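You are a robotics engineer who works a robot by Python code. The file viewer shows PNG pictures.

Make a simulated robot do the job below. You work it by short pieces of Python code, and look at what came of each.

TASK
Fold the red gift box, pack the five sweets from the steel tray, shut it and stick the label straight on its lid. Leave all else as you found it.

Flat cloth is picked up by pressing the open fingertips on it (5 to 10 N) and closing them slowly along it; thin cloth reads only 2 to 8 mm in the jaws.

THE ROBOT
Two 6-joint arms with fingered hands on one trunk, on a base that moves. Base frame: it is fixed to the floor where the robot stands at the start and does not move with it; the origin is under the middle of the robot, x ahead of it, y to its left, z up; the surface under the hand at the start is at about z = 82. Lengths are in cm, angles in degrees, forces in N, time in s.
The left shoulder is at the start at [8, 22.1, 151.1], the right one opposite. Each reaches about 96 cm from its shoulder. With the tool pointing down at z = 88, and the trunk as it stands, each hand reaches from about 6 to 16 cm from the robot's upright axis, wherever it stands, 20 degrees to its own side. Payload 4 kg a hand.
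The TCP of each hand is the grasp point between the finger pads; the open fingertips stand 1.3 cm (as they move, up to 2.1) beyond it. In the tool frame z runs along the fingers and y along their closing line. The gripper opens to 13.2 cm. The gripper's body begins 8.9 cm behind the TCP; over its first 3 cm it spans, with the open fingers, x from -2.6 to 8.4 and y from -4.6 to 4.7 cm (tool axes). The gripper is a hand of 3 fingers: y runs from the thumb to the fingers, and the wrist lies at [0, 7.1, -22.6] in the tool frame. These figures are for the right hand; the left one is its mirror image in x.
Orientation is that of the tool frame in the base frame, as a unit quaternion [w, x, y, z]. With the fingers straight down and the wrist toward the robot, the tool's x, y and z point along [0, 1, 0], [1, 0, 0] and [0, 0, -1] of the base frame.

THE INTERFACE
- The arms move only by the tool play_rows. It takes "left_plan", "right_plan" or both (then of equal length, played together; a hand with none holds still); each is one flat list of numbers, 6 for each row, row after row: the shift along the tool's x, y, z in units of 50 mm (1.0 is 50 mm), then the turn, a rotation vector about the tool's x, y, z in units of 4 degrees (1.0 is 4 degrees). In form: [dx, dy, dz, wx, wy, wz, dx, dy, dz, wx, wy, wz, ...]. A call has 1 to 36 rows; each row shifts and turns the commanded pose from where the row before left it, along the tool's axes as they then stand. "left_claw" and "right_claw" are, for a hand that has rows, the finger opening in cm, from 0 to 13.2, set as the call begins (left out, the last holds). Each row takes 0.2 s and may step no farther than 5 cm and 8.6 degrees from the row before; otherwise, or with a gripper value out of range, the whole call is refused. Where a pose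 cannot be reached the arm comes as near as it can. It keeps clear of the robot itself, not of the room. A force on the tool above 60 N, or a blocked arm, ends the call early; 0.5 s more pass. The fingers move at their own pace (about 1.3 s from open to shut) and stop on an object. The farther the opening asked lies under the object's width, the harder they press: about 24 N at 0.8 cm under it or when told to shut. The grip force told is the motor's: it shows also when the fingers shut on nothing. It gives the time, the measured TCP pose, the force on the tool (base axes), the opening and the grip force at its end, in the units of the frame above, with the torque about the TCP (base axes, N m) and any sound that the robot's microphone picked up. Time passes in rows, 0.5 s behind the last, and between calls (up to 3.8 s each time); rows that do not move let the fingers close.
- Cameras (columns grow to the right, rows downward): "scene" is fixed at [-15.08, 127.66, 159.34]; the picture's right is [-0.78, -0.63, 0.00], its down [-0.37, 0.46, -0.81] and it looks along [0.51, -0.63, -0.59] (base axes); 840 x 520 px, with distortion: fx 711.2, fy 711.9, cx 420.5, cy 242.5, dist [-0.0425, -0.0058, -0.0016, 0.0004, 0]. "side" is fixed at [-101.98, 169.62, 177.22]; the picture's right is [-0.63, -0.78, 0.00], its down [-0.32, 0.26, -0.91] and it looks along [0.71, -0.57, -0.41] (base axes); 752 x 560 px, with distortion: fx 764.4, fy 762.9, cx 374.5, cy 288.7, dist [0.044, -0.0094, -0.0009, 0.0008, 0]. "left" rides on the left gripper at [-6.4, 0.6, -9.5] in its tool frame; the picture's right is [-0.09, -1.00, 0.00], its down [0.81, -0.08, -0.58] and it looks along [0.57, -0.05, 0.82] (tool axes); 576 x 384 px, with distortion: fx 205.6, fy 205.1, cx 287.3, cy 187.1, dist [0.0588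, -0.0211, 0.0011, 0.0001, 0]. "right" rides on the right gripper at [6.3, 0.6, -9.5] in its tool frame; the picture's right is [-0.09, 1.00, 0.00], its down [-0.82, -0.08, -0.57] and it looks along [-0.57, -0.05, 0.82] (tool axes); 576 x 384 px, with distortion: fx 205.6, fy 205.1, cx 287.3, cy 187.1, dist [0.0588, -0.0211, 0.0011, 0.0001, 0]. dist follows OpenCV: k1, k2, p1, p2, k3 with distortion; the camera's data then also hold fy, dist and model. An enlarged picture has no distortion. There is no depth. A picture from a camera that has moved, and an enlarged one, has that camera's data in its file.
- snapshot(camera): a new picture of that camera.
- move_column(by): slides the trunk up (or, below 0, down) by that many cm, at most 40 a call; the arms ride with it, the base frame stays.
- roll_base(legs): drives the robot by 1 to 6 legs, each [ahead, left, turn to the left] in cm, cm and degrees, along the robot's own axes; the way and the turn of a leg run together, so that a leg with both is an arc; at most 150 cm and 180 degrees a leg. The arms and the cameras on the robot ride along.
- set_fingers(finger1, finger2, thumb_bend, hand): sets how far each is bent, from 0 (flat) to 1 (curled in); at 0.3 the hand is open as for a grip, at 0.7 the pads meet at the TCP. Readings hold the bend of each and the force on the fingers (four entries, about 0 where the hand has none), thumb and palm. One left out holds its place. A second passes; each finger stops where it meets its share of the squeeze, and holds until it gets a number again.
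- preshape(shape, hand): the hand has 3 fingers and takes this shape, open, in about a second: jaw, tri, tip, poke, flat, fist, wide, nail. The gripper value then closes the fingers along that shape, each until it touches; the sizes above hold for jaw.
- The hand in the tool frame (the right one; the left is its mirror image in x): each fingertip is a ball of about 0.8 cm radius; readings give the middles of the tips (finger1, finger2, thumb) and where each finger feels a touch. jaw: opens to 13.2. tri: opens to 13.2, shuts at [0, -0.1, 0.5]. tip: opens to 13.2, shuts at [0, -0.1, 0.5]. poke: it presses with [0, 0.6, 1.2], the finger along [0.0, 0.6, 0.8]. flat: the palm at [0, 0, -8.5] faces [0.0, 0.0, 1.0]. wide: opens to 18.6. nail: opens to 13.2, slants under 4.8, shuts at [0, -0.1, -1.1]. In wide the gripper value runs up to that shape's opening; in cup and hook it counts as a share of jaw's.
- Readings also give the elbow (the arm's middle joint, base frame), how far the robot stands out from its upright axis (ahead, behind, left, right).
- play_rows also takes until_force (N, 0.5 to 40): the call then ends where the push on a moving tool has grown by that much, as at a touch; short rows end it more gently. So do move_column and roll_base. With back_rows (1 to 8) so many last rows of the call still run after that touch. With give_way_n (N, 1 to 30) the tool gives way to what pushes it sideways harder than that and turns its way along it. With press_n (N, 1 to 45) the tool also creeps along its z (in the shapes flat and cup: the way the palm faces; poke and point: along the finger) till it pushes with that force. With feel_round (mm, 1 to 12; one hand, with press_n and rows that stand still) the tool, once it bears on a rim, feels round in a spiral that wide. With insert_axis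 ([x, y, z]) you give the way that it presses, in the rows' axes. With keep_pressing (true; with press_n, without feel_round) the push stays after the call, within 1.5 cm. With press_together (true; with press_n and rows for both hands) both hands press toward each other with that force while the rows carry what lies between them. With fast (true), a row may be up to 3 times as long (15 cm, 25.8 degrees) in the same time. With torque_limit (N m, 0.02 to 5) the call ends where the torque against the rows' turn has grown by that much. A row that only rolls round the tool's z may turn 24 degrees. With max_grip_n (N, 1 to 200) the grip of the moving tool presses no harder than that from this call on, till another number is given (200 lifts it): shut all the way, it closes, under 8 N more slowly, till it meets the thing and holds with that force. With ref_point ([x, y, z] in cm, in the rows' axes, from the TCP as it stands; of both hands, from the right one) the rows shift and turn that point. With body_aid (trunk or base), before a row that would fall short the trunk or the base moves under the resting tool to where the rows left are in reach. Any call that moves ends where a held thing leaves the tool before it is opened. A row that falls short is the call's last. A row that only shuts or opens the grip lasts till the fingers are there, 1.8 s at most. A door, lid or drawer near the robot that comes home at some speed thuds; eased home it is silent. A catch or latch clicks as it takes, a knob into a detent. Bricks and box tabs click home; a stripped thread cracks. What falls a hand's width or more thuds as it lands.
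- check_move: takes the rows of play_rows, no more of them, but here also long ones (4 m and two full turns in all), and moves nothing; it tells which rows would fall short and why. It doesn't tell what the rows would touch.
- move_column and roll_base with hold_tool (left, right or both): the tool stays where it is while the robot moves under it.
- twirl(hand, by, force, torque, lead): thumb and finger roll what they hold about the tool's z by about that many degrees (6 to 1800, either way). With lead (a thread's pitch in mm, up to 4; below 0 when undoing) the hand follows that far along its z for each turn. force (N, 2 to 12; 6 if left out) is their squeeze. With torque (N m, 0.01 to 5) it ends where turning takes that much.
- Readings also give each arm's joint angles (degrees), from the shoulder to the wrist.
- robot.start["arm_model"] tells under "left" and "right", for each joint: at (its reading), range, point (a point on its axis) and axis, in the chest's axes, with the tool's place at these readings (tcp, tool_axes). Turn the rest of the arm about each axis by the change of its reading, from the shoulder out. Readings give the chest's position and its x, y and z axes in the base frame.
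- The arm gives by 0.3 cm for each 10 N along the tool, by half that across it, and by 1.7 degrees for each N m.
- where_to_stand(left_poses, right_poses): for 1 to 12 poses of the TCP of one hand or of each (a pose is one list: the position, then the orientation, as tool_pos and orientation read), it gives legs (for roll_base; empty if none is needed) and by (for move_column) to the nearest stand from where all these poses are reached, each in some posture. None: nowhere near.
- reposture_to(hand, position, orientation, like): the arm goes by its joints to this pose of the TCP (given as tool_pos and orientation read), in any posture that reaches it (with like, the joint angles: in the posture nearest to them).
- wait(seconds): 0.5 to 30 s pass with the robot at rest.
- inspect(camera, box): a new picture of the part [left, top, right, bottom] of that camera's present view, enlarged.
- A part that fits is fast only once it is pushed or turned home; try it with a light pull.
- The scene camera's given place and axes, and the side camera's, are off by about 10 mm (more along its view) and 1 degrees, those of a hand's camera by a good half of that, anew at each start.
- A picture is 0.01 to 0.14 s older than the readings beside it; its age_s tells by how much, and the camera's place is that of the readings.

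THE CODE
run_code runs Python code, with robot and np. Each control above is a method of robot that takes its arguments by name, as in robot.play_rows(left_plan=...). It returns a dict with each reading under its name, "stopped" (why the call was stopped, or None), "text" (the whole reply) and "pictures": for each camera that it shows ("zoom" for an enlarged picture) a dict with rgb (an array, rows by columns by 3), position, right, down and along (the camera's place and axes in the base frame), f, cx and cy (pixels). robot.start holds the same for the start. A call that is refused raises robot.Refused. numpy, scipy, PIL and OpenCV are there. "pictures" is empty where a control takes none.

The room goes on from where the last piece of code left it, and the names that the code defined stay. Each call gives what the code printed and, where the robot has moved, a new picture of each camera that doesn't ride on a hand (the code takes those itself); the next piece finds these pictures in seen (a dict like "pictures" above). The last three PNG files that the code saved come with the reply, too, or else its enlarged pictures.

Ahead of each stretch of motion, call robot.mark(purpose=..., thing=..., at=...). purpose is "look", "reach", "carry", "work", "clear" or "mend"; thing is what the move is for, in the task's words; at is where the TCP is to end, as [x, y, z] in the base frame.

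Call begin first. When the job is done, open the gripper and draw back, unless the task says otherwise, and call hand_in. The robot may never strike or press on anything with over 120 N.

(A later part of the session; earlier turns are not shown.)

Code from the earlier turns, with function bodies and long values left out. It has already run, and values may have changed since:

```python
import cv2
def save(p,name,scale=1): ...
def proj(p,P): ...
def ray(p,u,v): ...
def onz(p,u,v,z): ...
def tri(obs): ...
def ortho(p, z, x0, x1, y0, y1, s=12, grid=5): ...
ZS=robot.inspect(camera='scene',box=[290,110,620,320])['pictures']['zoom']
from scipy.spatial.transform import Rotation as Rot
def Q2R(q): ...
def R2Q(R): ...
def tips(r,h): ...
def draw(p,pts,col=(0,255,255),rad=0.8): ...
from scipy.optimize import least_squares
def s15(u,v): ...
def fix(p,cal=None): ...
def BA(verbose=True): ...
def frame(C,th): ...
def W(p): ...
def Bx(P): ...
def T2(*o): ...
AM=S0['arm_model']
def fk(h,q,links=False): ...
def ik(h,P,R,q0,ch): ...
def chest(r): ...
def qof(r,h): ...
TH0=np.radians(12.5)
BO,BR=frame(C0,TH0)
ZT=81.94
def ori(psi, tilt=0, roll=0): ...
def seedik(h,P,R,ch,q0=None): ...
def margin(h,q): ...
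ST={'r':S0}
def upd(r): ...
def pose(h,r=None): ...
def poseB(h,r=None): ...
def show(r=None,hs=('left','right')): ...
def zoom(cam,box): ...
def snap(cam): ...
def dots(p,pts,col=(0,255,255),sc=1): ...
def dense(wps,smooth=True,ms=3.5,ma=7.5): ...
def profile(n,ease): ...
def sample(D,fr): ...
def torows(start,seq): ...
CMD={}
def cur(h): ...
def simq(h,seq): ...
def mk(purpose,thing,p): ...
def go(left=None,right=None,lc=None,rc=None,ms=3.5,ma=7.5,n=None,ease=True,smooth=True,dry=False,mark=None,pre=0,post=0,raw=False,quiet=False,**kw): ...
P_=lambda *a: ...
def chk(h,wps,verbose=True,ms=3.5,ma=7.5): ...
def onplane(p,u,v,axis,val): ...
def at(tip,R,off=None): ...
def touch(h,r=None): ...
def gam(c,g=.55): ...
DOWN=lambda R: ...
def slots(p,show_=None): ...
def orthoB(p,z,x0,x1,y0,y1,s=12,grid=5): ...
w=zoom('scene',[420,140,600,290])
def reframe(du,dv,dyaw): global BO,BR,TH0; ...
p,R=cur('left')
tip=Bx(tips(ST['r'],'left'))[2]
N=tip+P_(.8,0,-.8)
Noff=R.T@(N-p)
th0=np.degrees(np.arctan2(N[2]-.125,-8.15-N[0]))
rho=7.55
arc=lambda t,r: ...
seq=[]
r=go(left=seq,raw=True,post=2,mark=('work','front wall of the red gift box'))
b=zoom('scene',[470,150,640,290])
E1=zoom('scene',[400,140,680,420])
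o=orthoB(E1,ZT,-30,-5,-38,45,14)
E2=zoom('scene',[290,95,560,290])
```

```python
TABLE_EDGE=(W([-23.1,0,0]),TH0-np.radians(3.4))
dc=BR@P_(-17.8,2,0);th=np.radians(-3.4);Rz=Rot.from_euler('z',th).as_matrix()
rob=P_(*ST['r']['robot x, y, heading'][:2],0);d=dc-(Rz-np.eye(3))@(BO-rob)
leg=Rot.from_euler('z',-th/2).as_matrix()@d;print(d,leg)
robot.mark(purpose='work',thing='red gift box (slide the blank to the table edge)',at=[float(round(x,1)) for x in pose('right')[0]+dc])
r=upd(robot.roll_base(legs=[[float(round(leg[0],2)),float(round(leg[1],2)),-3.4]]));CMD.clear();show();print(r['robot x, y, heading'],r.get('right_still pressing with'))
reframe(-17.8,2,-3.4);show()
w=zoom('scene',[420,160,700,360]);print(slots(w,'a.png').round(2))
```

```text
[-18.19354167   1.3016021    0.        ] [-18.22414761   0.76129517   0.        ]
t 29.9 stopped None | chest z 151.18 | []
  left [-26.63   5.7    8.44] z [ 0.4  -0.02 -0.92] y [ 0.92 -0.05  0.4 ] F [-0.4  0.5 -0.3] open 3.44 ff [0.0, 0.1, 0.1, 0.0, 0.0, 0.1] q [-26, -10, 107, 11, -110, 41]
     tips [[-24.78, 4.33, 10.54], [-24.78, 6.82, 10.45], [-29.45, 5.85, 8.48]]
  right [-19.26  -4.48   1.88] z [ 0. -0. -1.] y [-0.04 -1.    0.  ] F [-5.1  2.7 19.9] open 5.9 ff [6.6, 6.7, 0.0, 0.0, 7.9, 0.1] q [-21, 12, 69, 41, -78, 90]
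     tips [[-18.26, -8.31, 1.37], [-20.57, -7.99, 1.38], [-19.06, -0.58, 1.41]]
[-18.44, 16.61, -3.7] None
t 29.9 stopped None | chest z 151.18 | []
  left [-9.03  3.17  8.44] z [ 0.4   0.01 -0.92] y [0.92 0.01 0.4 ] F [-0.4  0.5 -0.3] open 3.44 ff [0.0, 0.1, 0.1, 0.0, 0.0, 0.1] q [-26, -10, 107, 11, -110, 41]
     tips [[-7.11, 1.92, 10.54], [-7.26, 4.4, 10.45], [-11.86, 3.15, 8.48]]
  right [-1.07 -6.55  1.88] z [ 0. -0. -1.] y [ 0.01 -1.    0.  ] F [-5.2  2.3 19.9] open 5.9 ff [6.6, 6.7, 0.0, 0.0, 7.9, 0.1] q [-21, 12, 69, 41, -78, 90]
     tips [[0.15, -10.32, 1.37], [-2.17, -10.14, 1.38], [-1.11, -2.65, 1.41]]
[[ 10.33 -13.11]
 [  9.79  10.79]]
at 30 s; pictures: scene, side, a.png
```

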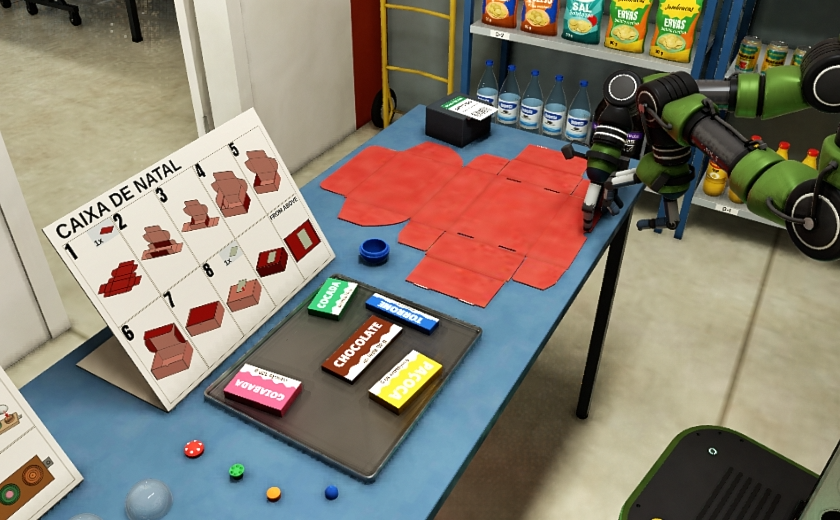

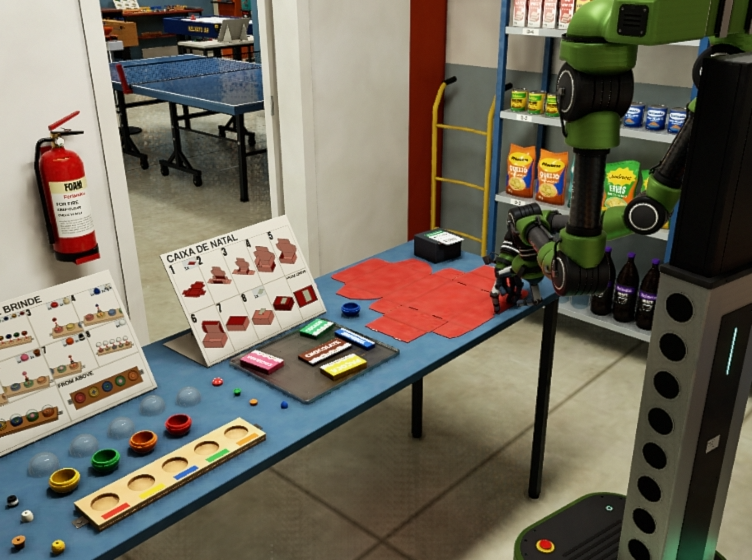

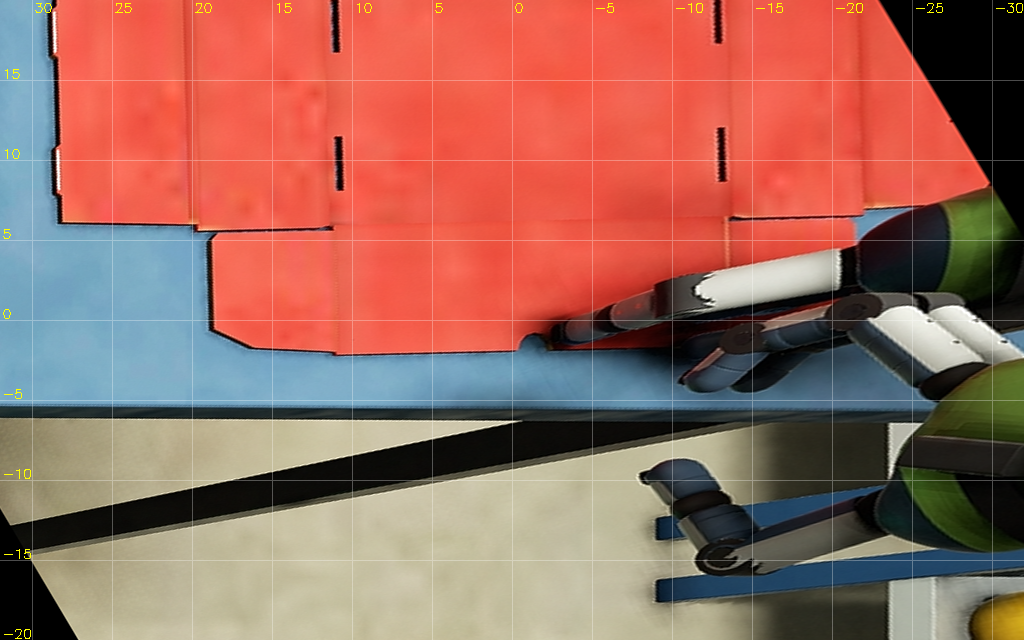

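```python
def Ry(a): return Rot.from_euler('y',a,degrees=True).as_matrix()
def Rx(a): return Rot.from_euler('x',a,degrees=True).as_matrix()
def Rz(a): return Rot.from_euler('z',a,degrees=True).as_matrix()
# blank now: centre (14.4,-1.05), yaw +1.3 in this frame
Bc=P_(14.4,-1.05,0);By=1.3
pR,RR_=cur('right')
Rg=Bc+Rz(By)@P_(-4.5,-6,0)
RW=[(pR+P_(0.5,0,1.6),ori(-93)),(Rg+P_(-3,0,3.4),ori(-128)),(Rg+P_(0,0,2.1),ori(-140+By))]
TH=P_(0,-3.1,-1.1)
pL,RL=cur('left')
LW=[(pL+P_(3,7,2),ori(-25,33)),at((19.7,24.5,6.6),Ry(-17)@ori(-90,55))]
s=go(left=LW,right=RW,dry=True)
```

```text
left 16 rows qmin [ -24.  -18.   52.   -2. -110. -114.    0.] qmax [ 27.  26. 115.  21. -67.  35.   0.] maxstep 12.0
right 16 rows qmin [-22.  13.  51.  29. -78.  92.   0.] qmax [-21.  25.  71.  40. -44. 133.   0.] maxstep 4.0
every row is in reach
left fingertips at the last pose, as now bent (base frame): [[44.0, 43.9, 92.8], [46.3, 44.2, 93.5], [46.0, 47.2, 89.2]]
right fingertips at the last pose, as now bent (base frame): [[39.4, 11.2, 83.3], [37.7, 12.9, 83.3], [43.5, 17.8, 83.4]]
at 30 s; pictures: scene, side
```

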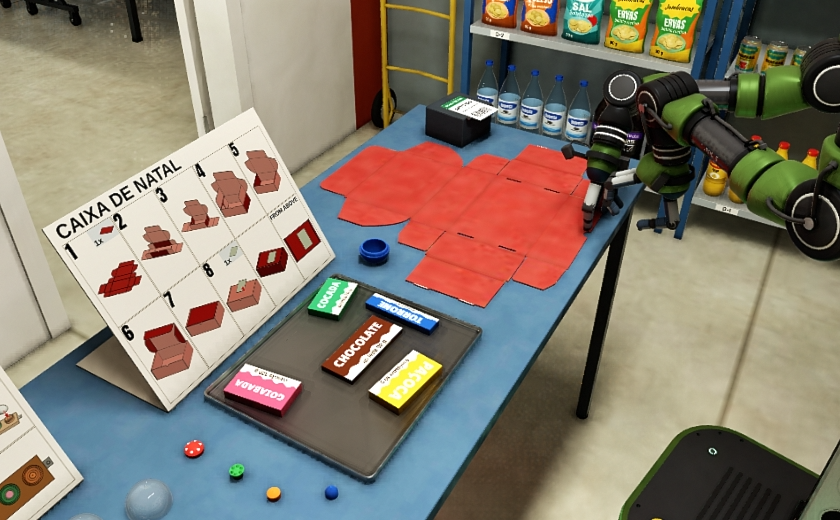

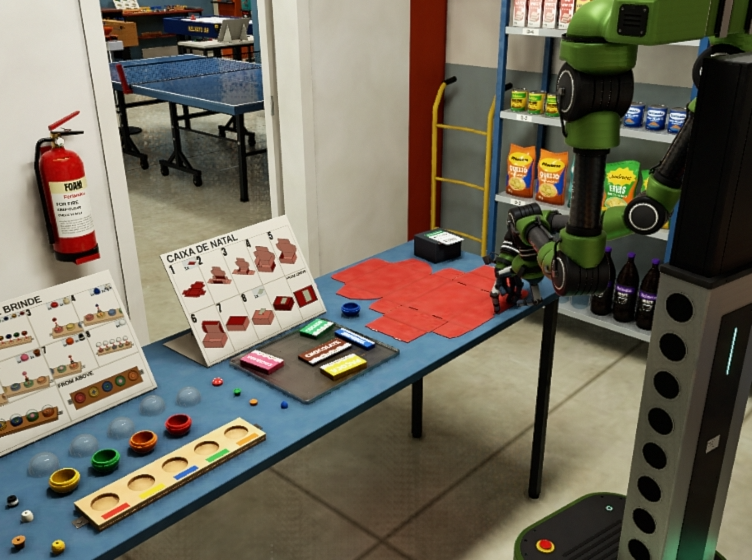

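```python
RW=[(pR+P_(0.3,0,1.8),ori(-92)),(Rg+P_(-3,0,3.6),ori(-128)),(Rg+P_(0,0,2.4),ori(-140+By))]
r=go(left=LW,right=RW,lc=4.6,rc=13.2,mark=('mend','red gift box (grip the blank anew to slide it)','right'));CMD.pop('right',None)
print(r['left_fingertips'])
p,R=cur('right')
r=go(right=[(p+P_(0,0,-.4),R)]+[(p+P_(0,0,-.4),R)]*2,raw=True,press_n=8,mark=('work','red gift box (slide the blank to the table edge)'));print(touch('right'))
w=zoom('scene',[400,130,640,320]);save(w,'b.png');save(orthoB(w,ZT+.25,-10,35,-32,32,16),'a.png')
```

```text
t 33.8 stopped None | chest z 151.14 | []
  left [19.24 21.87  8.66] z [ 0.16 -0.82 -0.55] y [-0.24 -0.57  0.78] F [-0.  -0.9 -0.2] open 4.63 ff [0.0, 0.0, 0.0, 0.0, 0.0, 0.0] q [27, 24, 56, 20, -69, -113]
     tips [[17.16, 21.03, 11.37], [19.49, 20.96, 12.01], [19.78, 24.69, 6.9]]
  right [ 9.94 -7.08  2.23] z [-0.01  0.   -1.  ] y [-0.75 -0.66  0.01] F [ 0.2 -0.2 -0.6] open 13.14 ff [0.0, 0.0, 0.0, 0.0, 0.0, 0.0] q [-22, 23, 54, 28, -46, 135]
     tips [[5.21, -12.82, 1.7], [3.62, -10.98, 1.77], [15.59, -2.14, 1.74]]
[[-1.2, 3.1, -1.15], [1.21, 3.09, -1.06], [0.0, -3.13, -1.25]]
t 35.1 stopped None | chest z 151.06 | []
  right [10.31 -7.01  1.46] z [-0.  0. -1.] y [-0.75 -0.66  0.  ] F [-1.5  1.  13.7] open 13.18 ff [3.7, 3.4, 0.0, 0.1, 6.1, 0.1] q [-22, 24, 51, 29, -43, 133]
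     tips [[5.41, -12.99, 1.02], [3.77, -11.12, 0.98], [15.96, -2.06, 1.01]]
[([5.38, -12.97, 0.37], [-0.03, 0.02, -0.65]), ([3.76, -11.1, 0.37], [-0.01, 0.02, -0.61]), ([15.91, -2.08, 0.4], [-0.05, -0.03, -0.61])]
at 35 s; pictures: scene, side, b.png, a.png
```

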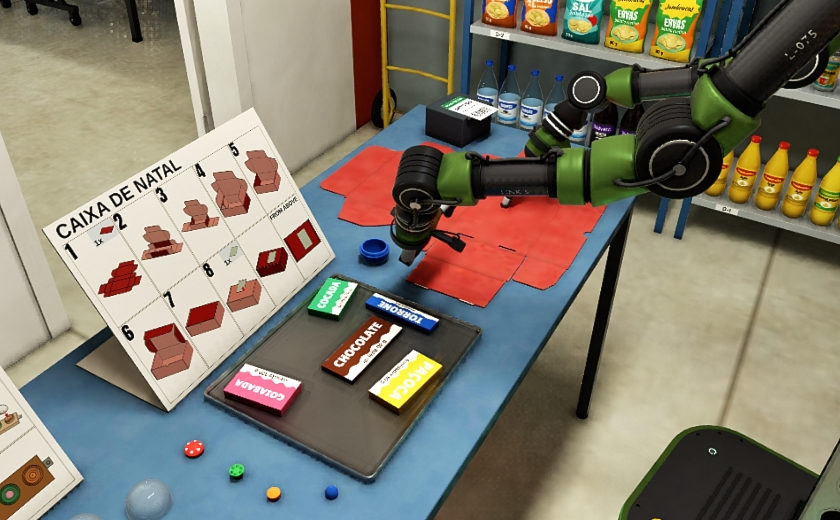

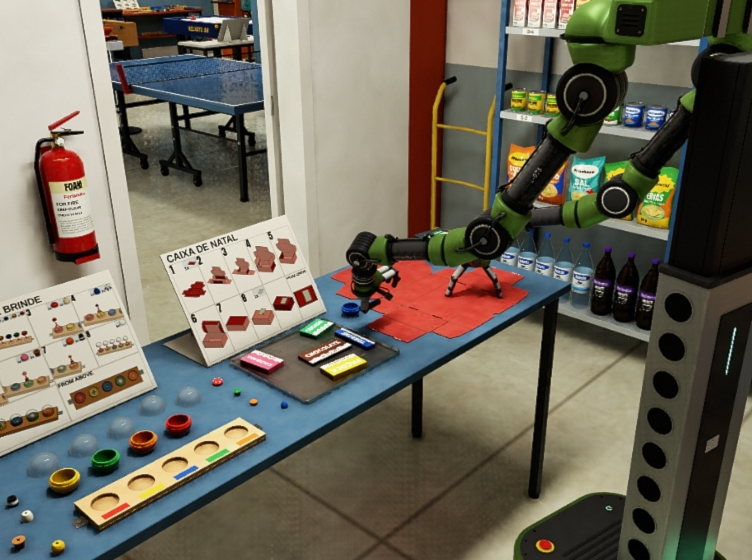

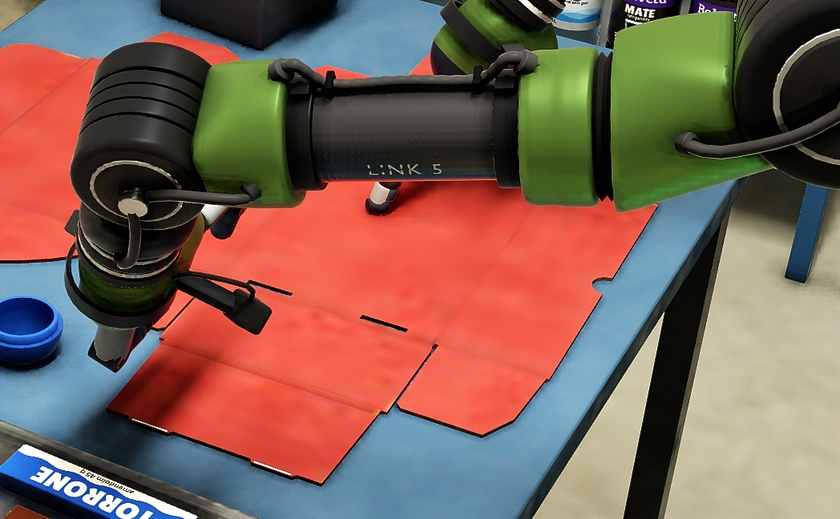

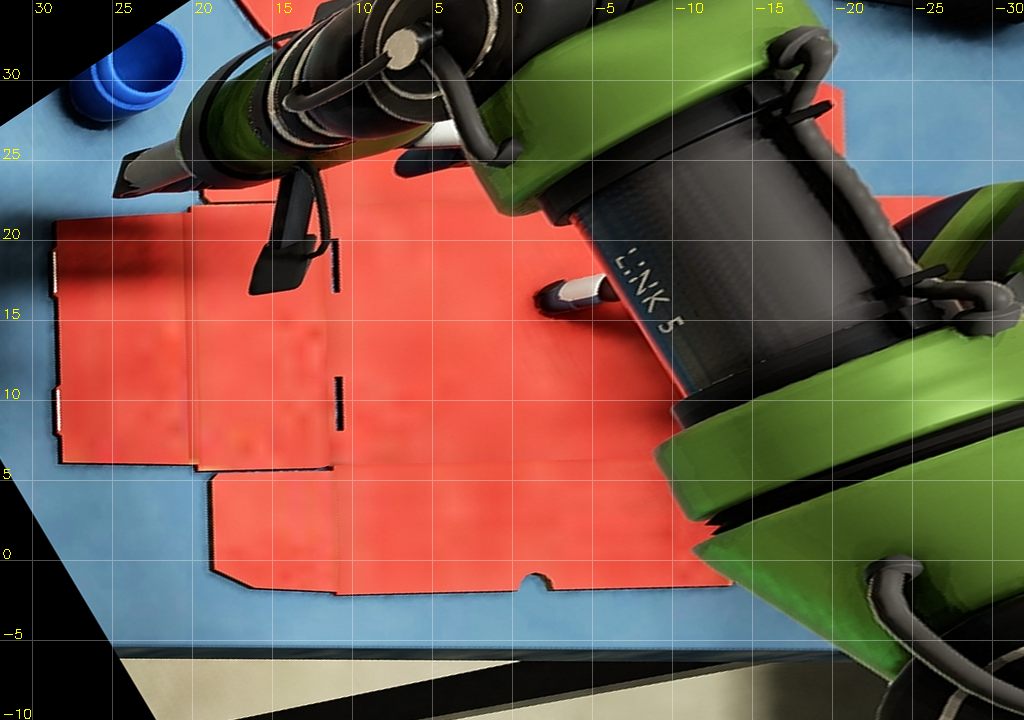

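```python
p,R=cur('right')
r=go(right=[(Rz(-By)@(p-Bc)+P_(-.2,0,0),Rz(-By)@R)],ms=1.6,press_n=8,mark=('work','red gift box (slide the blank to the table edge)'));print(touch('right'))
w=zoom('scene',[440,140,700,370]);save(w,'b.png');print(slots(w,'a.png').round(2))
save(snap('right'),'c.png',1.5)
```

```text
t 38.0 stopped None | chest z 151.08 | []
  right [-4.44 -5.77  1.39] z [ 0.01 -0.   -1.  ] y [-0.77 -0.64 -0.01] F [ 4.4 -0.5  7.2] open 13.23 ff [2.1, 0.6, 0.0, 0.0, 4.6, 0.0] q [-28, -1, 85, 20, -47, 147]
     tips [[-9.25, -11.32, 0.77], [-10.85, -9.57, 0.72], [1.41, -0.97, 1.07]]
[([-9.21, -11.33, 0.22], [0.04, -0.01, -0.55]), ([-10.77, -9.69, 0.05], [0.08, -0.12, -0.67]), ([1.47, -0.95, 0.23], [0.06, 0.02, -0.84])]
[[ 8.19 11.31]
 [-0.44 11.56]]
at 38 s; pictures: scene, side, b.png, a.png, c.png
```

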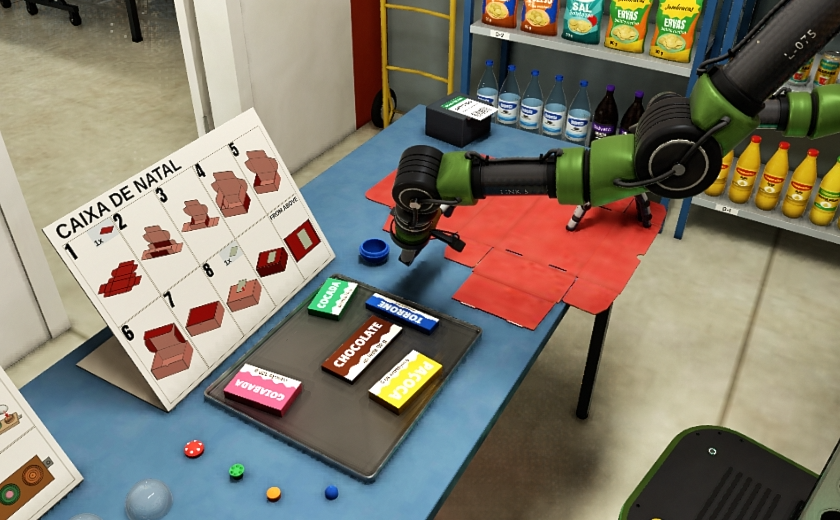

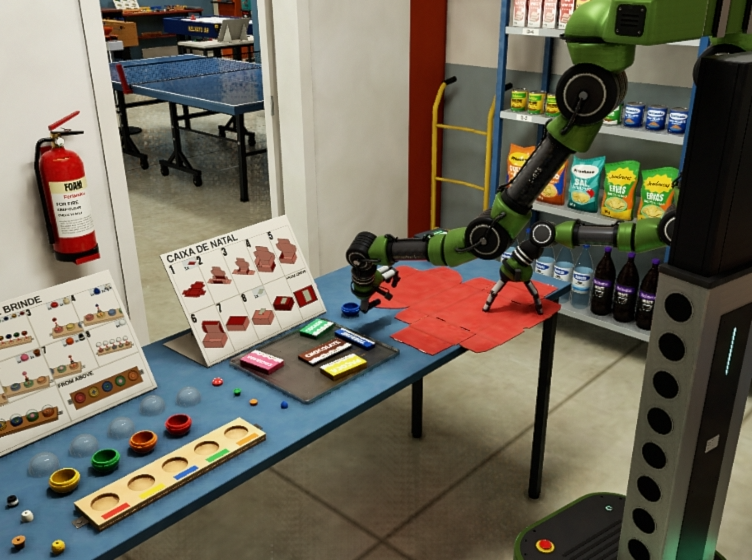

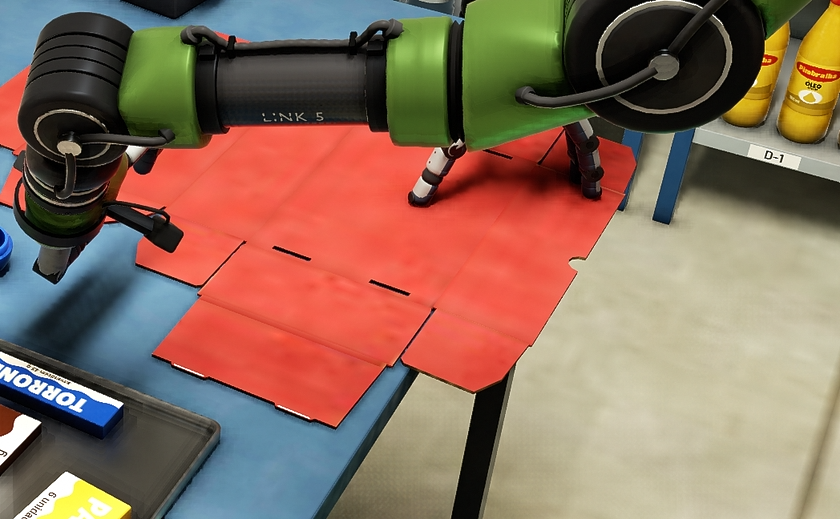

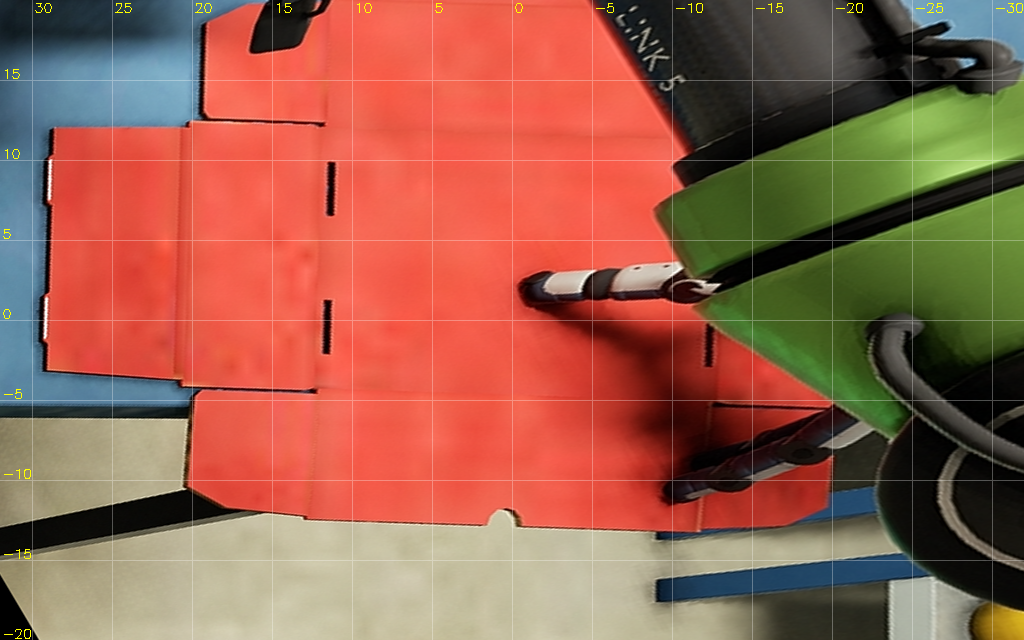

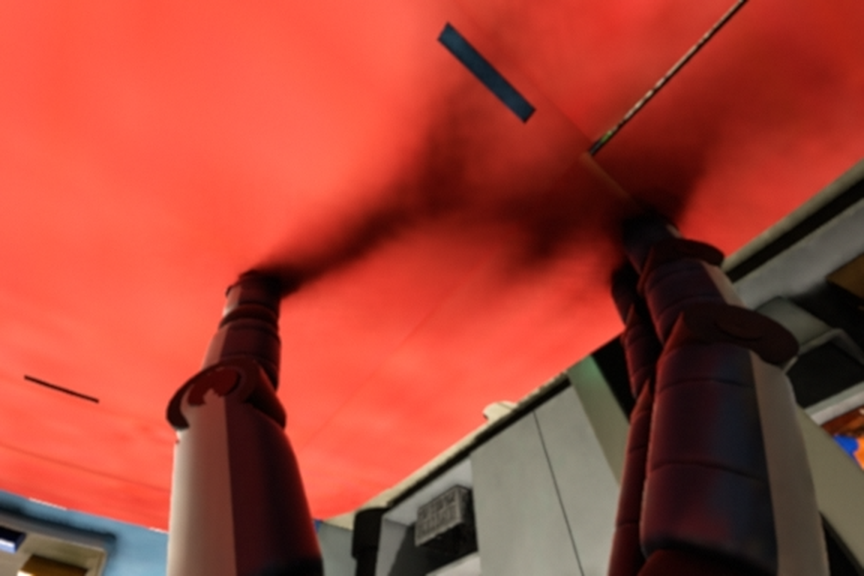

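```python
def rot_about(pose_,piv,Rm): return (piv+Rm@(pose_[0]-piv),Rm@pose_[1])
PIV=P_(-5.45,0,0)
R_hold=cur('right')
seq=[rot_about((R_hold[0]+P_(.2,0,.1),R_hold[1]),PIV,Ry(-a)) for a in(2,6,11,16,20,22,23)]
r=go(right=seq,raw=True,mark=('work','red gift box (tip the blank to raise the lid end)'));print(touch('right'));CMD.pop('right',None)
a=zoom('side',[330,190,580,376]);save(a,'a.png',1.4);ZA=a
l=snap('left');save(l,'c.png',2)
```

```text
t 39.8 stopped None | chest z 151.07 | []
  right [-5.06 -5.96  1.56] z [ 0.38 -0.01 -0.92] y [-0.71 -0.64 -0.29] F [ 0.5 -0.4  4.3] open 13.23 ff [2.6, 1.3, 0.0, 0.0, 0.0, 0.0] q [-33, -12, 89, 19, -20, 141]
     tips [[-9.43, -11.69, -0.65], [-10.77, -9.79, -1.41], [0.32, -1.09, 3.25]]
[([-9.14, -11.66, -1.31], [0.29, 0.03, -0.66]), ([-10.53, -9.87, -1.95], [0.24, -0.08, -0.54]), None]
at 40 s; pictures: scene, side, a.png, c.png
```

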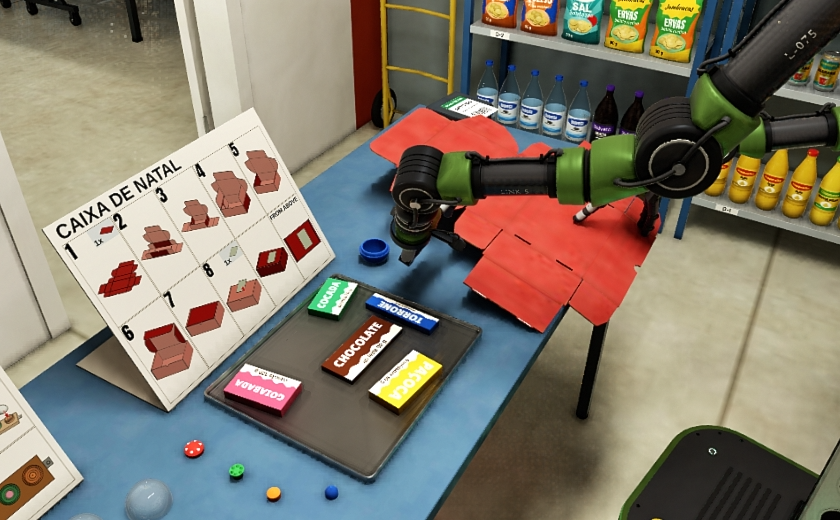

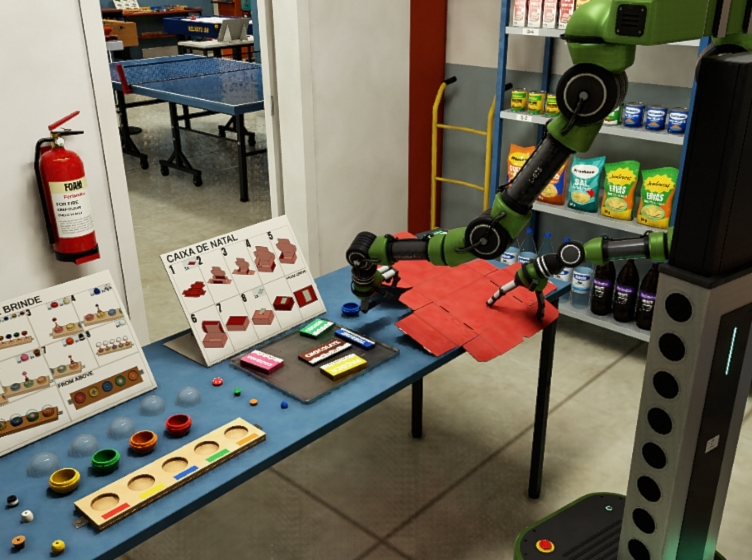

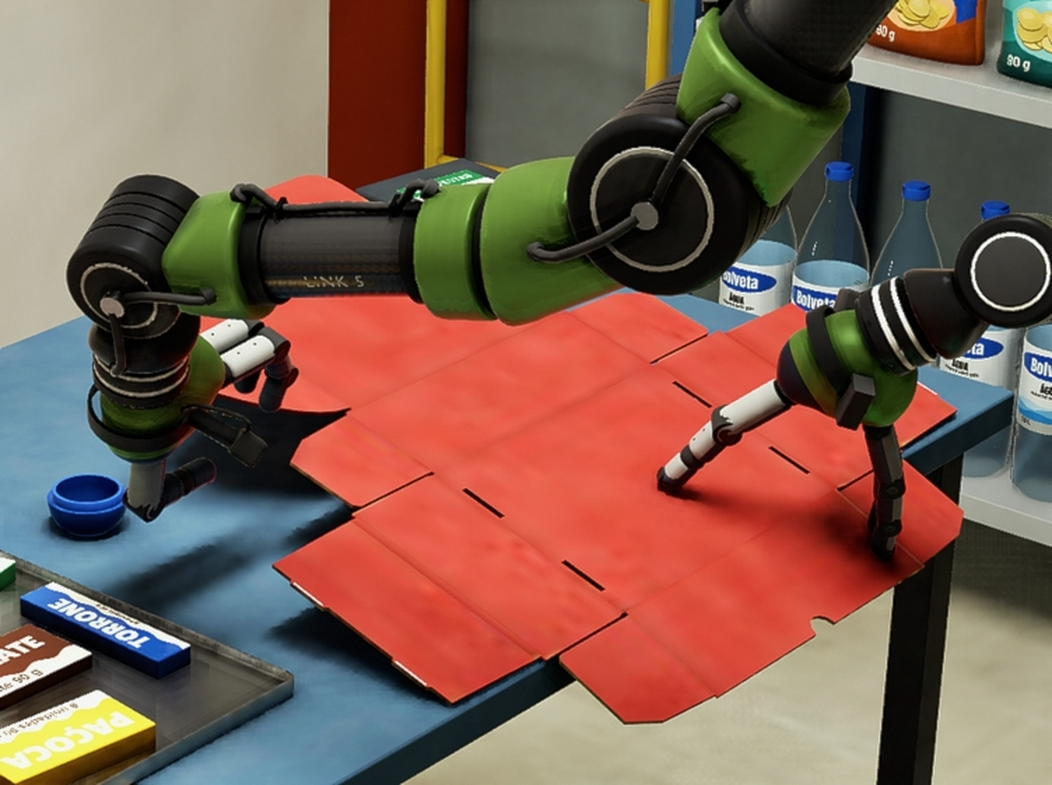

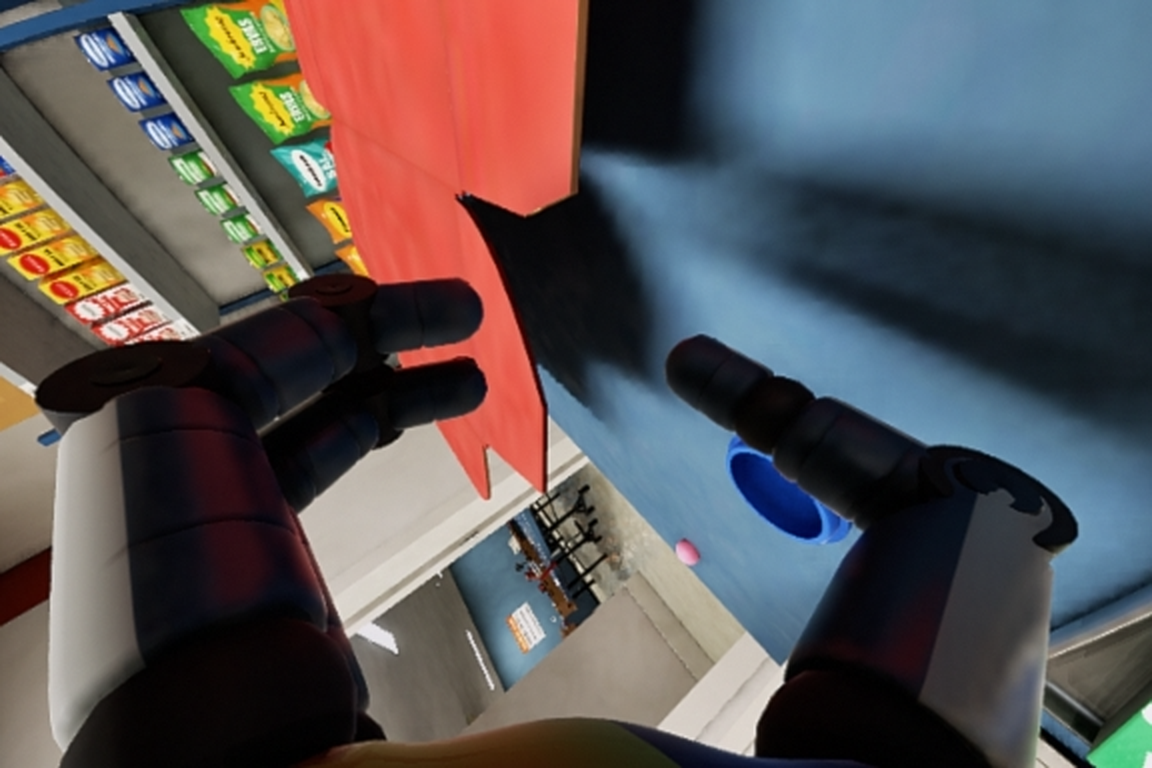

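```python
reframe(3.48,-0.48,-1.7)
HZ=0.125
def hinge(pt,ax,ang):
    M=np.eye(4);Rm=Rot.from_rotvec(np.radians(ang)*np.array(ax,float)).as_matrix();p=P_(pt[0],pt[1],HZ);M[:3,:3]=Rm;M[:3,3]=p-Rm@p;return M
POLY={'base':[(-8.15,-12.5),(8.15,-12.5),(8.15,12.5),(-8.15,12.5)],
'front':[(-8.15,-12.33),(-16.2,-12.33),(-16.2,-1.05),(-15.45,-.74),(-15.15,0),(-15.45,.74),(-16.2,1.05),(-16.2,12.33),(-8.15,12.33)],
'back':[(8.15,-12.33),(16.2,-12.33),(16.2,12.33),(8.15,12.33)],
'lid':[(16.2,-11.6),(32.15,-11.6),(32.15,11.6),(16.2,11.6)],
'tuck':[(32.15,-11.1),(37.8,-10.95),(39.1,-10.4),(39.6,-9.2),(39.6,9.2),(39.1,10.4),(37.8,10.95),(32.15,11.1)]}
for s,n in((1,'L'),(-1,'R')):
    ear=[(8.4,12.33),(8.4,19.65),(8.8,20.05),(14.35,20.05),(15.55,17.7),(16,12.33)]
    POLY['fe'+n]=[(-u,s*v) for u,v in ear];POLY['be'+n]=[(u,s*v) for u,v in ear]
    POLY['dust'+n]=[(u,s*v) for u,v in[(16.5,11.6),(16.9,13.2),(18,15),(20.2,16.9),(23.2,18.7),(29,18.7),(31.4,11.6)]]
    POLY['out'+n]=[(-8.15,s*12.5),(-8.15,s*20.9),(8.15,s*20.9),(8.15,s*12.5)]
    POLY['in'+n]=[(u,s*v) for u,v in[(-7.8,21.2),(-7.55,29.33),(-5.8,29.33),(-5.6,29.7),(-3,29.7),(-2.8,29.33),(2.8,29.33),(3,29.7),(5.6,29.7),(5.8,29.33),(7.55,29.33),(7.8,21.2)]]
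    POLY['s1'+n]=[(2.65,s*11.68),(6,s*11.68),(6,s*12.2),(2.65,s*12.2)];POLY['s2'+n]=[(-u,v) for u,v in POLY['s1'+n]]
A0=dict(u=0,v=0,z=0,yaw=0,pitch=0,roll=0,front=0,back=0,lid=0,tuck=0,feL=0,feR=0,beL=0,beR=0,dustL=0,dustR=0,outL=0,outR=0,inL=0,inR=0)
def mats(A):
    B=np.eye(4);B[:3,:3]=Rz(A['yaw'])@Ry(-A['pitch'])@Rx(A['roll']);B[:3,3]=[A['u'],A['v'],A['z']]
    M={'base':B};M['front']=B@hinge((-8.15,0),(0,1,0),A['front']);M['back']=B@hinge((8.15,0),(0,-1,0),A['back'])
    M['lid']=M['back']@hinge((16.2,0),(0,-1,0),A['lid']);M['tuck']=M['lid']@hinge((32.15,0),(0,-1,0),A['tuck'])
    for s,n in((1,'L'),(-1,'R')):
        M['fe'+n]=M['front']@hinge((0,s*12.33),(s,0,0),A['fe'+n]);M['be'+n]=M['back']@hinge((0,s*12.33),(s,0,0),A['be'+n])
        M['dust'+n]=M['lid']@hinge((0,s*11.6),(s,0,0),A['dust'+n]);M['out'+n]=B@hinge((0,s*12.6),(s,0,0),A['out'+n])
        M['in'+n]=M['out'+n]@hinge((0,s*20.75),(s,0,0),A['in'+n]/2)@hinge((0,s*21.4),(s,0,0),A['in'+n]/2)
        M['s1'+n]=B;M['s2'+n]=B
    return M
def mp(A,panel,u,v,z=.25): return (mats(A)[panel]@np.array([u,v,z,1.]))[:3]
def overlay(p,A,sc=1,g=.8,extra=[]):
    q=fix(p);im=np.ascontiguousarray(cv2.resize(gam(p,g),None,fx=sc,fy=sc,interpolation=cv2.INTER_CUBIC));M=mats(A)
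    for k,poly in POLY.items():
        P=np.array([(M[k]@[u,v,.25,1])[:3] for u,v in poly+poly[:1]])
        for a,b in zip(P[:-1],P[1:]):
            uv=(proj(q,W(np.linspace(a,b,12)))+.5)*sc-.5
            for x,y in zip(uv[:-1],uv[1:]):
                if min(x.min(),y.min())>-3000 and max(x.max(),y.max())<6000: cv2.line(im,tuple((x*16).astype(int).tolist()),tuple((y*16).astype(int).tolist()),(0,255,255),1,cv2.LINE_AA,4)
    for P in extra:
        u,v=(proj(q,W(P))+.5)*sc-.5
        if u>-3000: cv2.circle(im,(int(u),int(v)),4,(255,255,0),-1)
    return im
def fit(A,free,obs,prior=None):
    def res(x):
        B=dict(A,**dict(zip(free,x)));M=mats(B);r=[]
        for p,sc,px,py,k,u,v in obs:
            q=fix(p);P=W((M[k]@[u,v,.2,1])[:3]);d=(P-q['position'])@q['along']
            r+=list((proj(q,P)-((px+.5)/sc-.5,(py+.5)/sc-.5))*d/q['f']/.1)
        for k,val in zip(free,x): r.append((val-A[k])/(prior or {}).get(k,30))
        return np.array(r)
    o=least_squares(res,[A[k] for k in free],loss='soft_l1',f_scale=2);B=dict(A,**dict(zip(free,o.x)))
    print({k:round(float(B[k]),2) for k in free},'res mm',np.round(np.linalg.norm(o.fun[:2*len(obs)].reshape(-1,2),axis=1),1));return B
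obs=[(ZA,1.4,349,409,'lid',16.35,11.6),(ZA,1.4,483,503,'base',4.33,11.94),(ZA,1.4,582,576,'base',-4.33,11.94),(ZA,1.4,692,394,'base',4.33,-11.94),(ZA,1.4,789,460,'base',-4.33,-11.94),
(ZA,1.4,273,566,'inL',7.55,29.33),(ZA,1.4,448,703,'inL',-7.55,29.33),(ZA,1.4,290,463,'beL',14.35,20.05),(ZA,1.4,718,697,'front',-16.2,12.33),(ZA,1.4,922,568,'front',-16.2,-12.33),
(l,2,461,196,'lid',16.35,11.6),(l,2,546,410,'dustL',23.2,18.7),(l,2,545,492,'dustL',29,18.7),(l,2,576,193,'beL',14.35,20.05),(l,2,526,216,'beL',15.55,17.7)]
A=fit(dict(A0,pitch=18,z=2.8),['u','v','z','yaw','pitch','front','back','lid','outL'],obs)
save(overlay(ZA,A,1.4),'a.png');save(overlay(l,A,2),'c.png');show()
```

```text
{'u': -0.92, 'v': 0.3, 'z': 2.59, 'yaw': 1.56, 'pitch': 17.31, 'front': -9.1, 'back': -2.01, 'lid': -0.97, 'outL': -0.8} res mm [2.6 0.7 0.5 0.6 0.7 1.1 0.9 1.6 2.  0.8 0.8 1.  0.8 0.8 2.7]
t 39.8 stopped None | chest z 151.07 | []
  left [14.97 22.82  8.53] z [ 0.19 -0.81 -0.55] y [-0.22 -0.58  0.78] F [-0.2 -1.5  0.2] open 4.63 ff [0.0, 0.0, 0.0, 0.1, 0.1, 0.1] q [27, 24, 56, 20, -69, -113]
     tips [[12.92, 21.91, 11.24], [15.24, 21.91, 11.88], [15.42, 25.66, 6.77]]
  right [-8.37 -5.73  1.56] z [ 0.38  0.   -0.92] y [-0.69 -0.66 -0.29] F [ 0.5 -0.4  4.3] open 13.23 ff [2.6, 1.3, 0.0, 0.0, 0.0, 0.0] q [-33, -12, 89, 19, -20, 141]
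     tips [[-12.57, -11.59, -0.65], [-13.96, -9.72, -1.41], [-3.14, -0.71, 3.25]]
at 40 s; pictures: a.png, c.png
```

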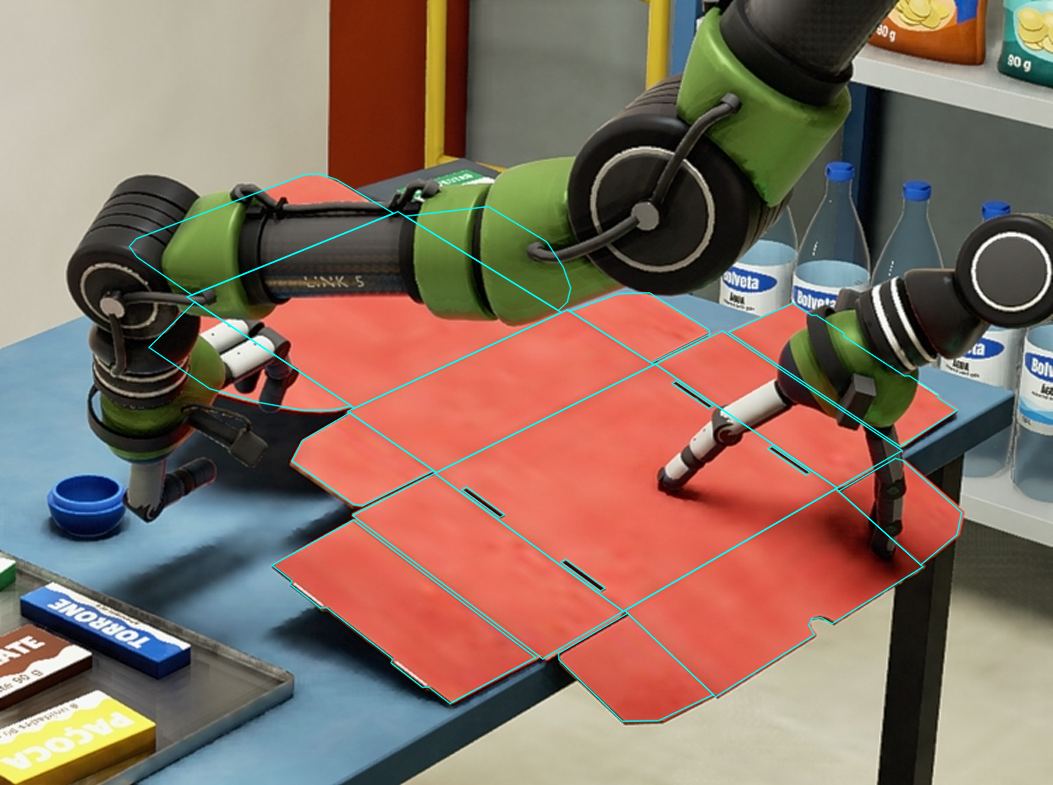

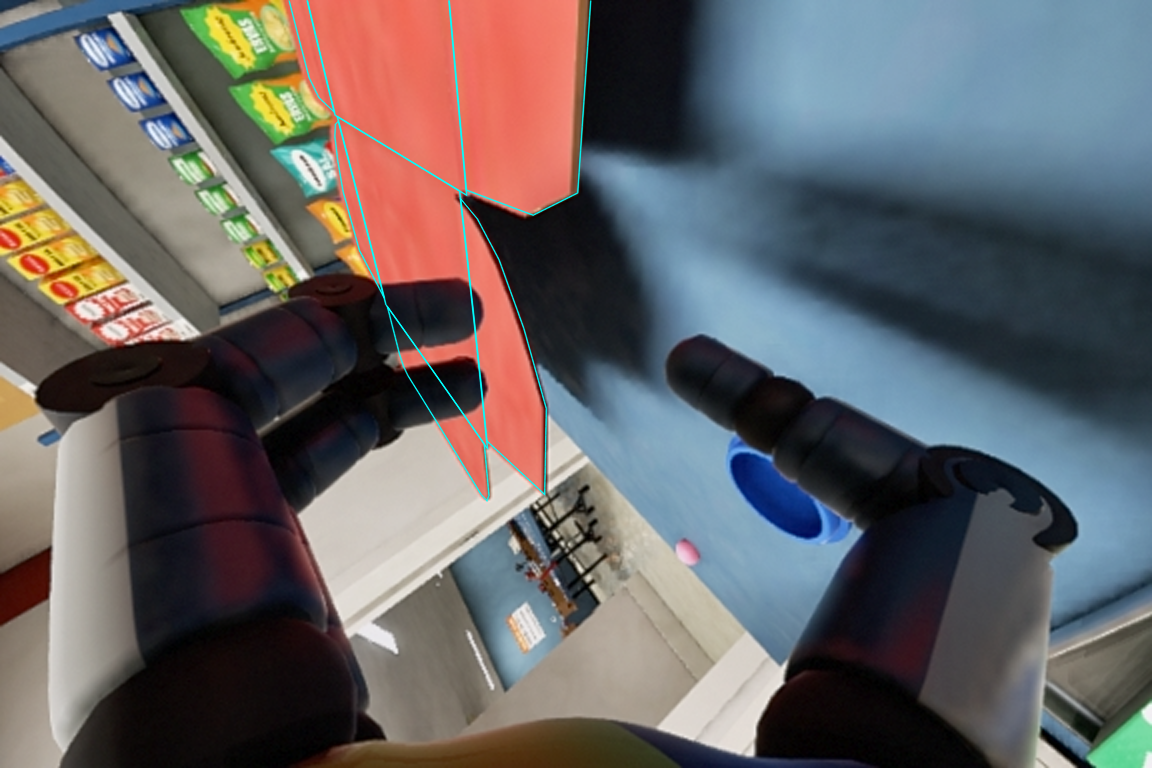

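```python
TH=P_(0,-3.13,-1.25)
tipL=mp(A,'lid',20,13.3,-1.35);print(tipL)
Rins=Rz(1.5)@Ry(-15)@ori(-90,55)
t0=Bx(tips(ST['r'],'left'))[2]
wp=[at((tipL[0]-.6,tipL[1]+7.5,tipL[2]-.1),Rins),at(tipL,Rins)]
r=go(left=wp,ms=2.2,mark=('reach','back wall of the red gift box'))
l=snap('left');save(overlay(l,A,2),'c.png')
a=zoom('side',[330,190,580,376]);save(overlay(a,A,1.4),'a.png')
```

```text
[18.26172703 14.13089982  6.76771077]
t 42.7 stopped None | chest z 151.07 | []
  left [18.03 11.28  8.81] z [ 0.18 -0.81 -0.55] y [-0.2  -0.58  0.79] F [-0.7 -0.7  0.3] open 4.63 ff [0.0, 0.0, 0.1, 0.0, 0.0, 0.1] q [14, 27, 52, 17, -65, -100]
     tips [[16.05, 10.39, 11.58], [18.4, 10.4, 12.16], [18.43, 14.11, 7.02]]
at 43 s; pictures: scene, side, c.png, a.png
```

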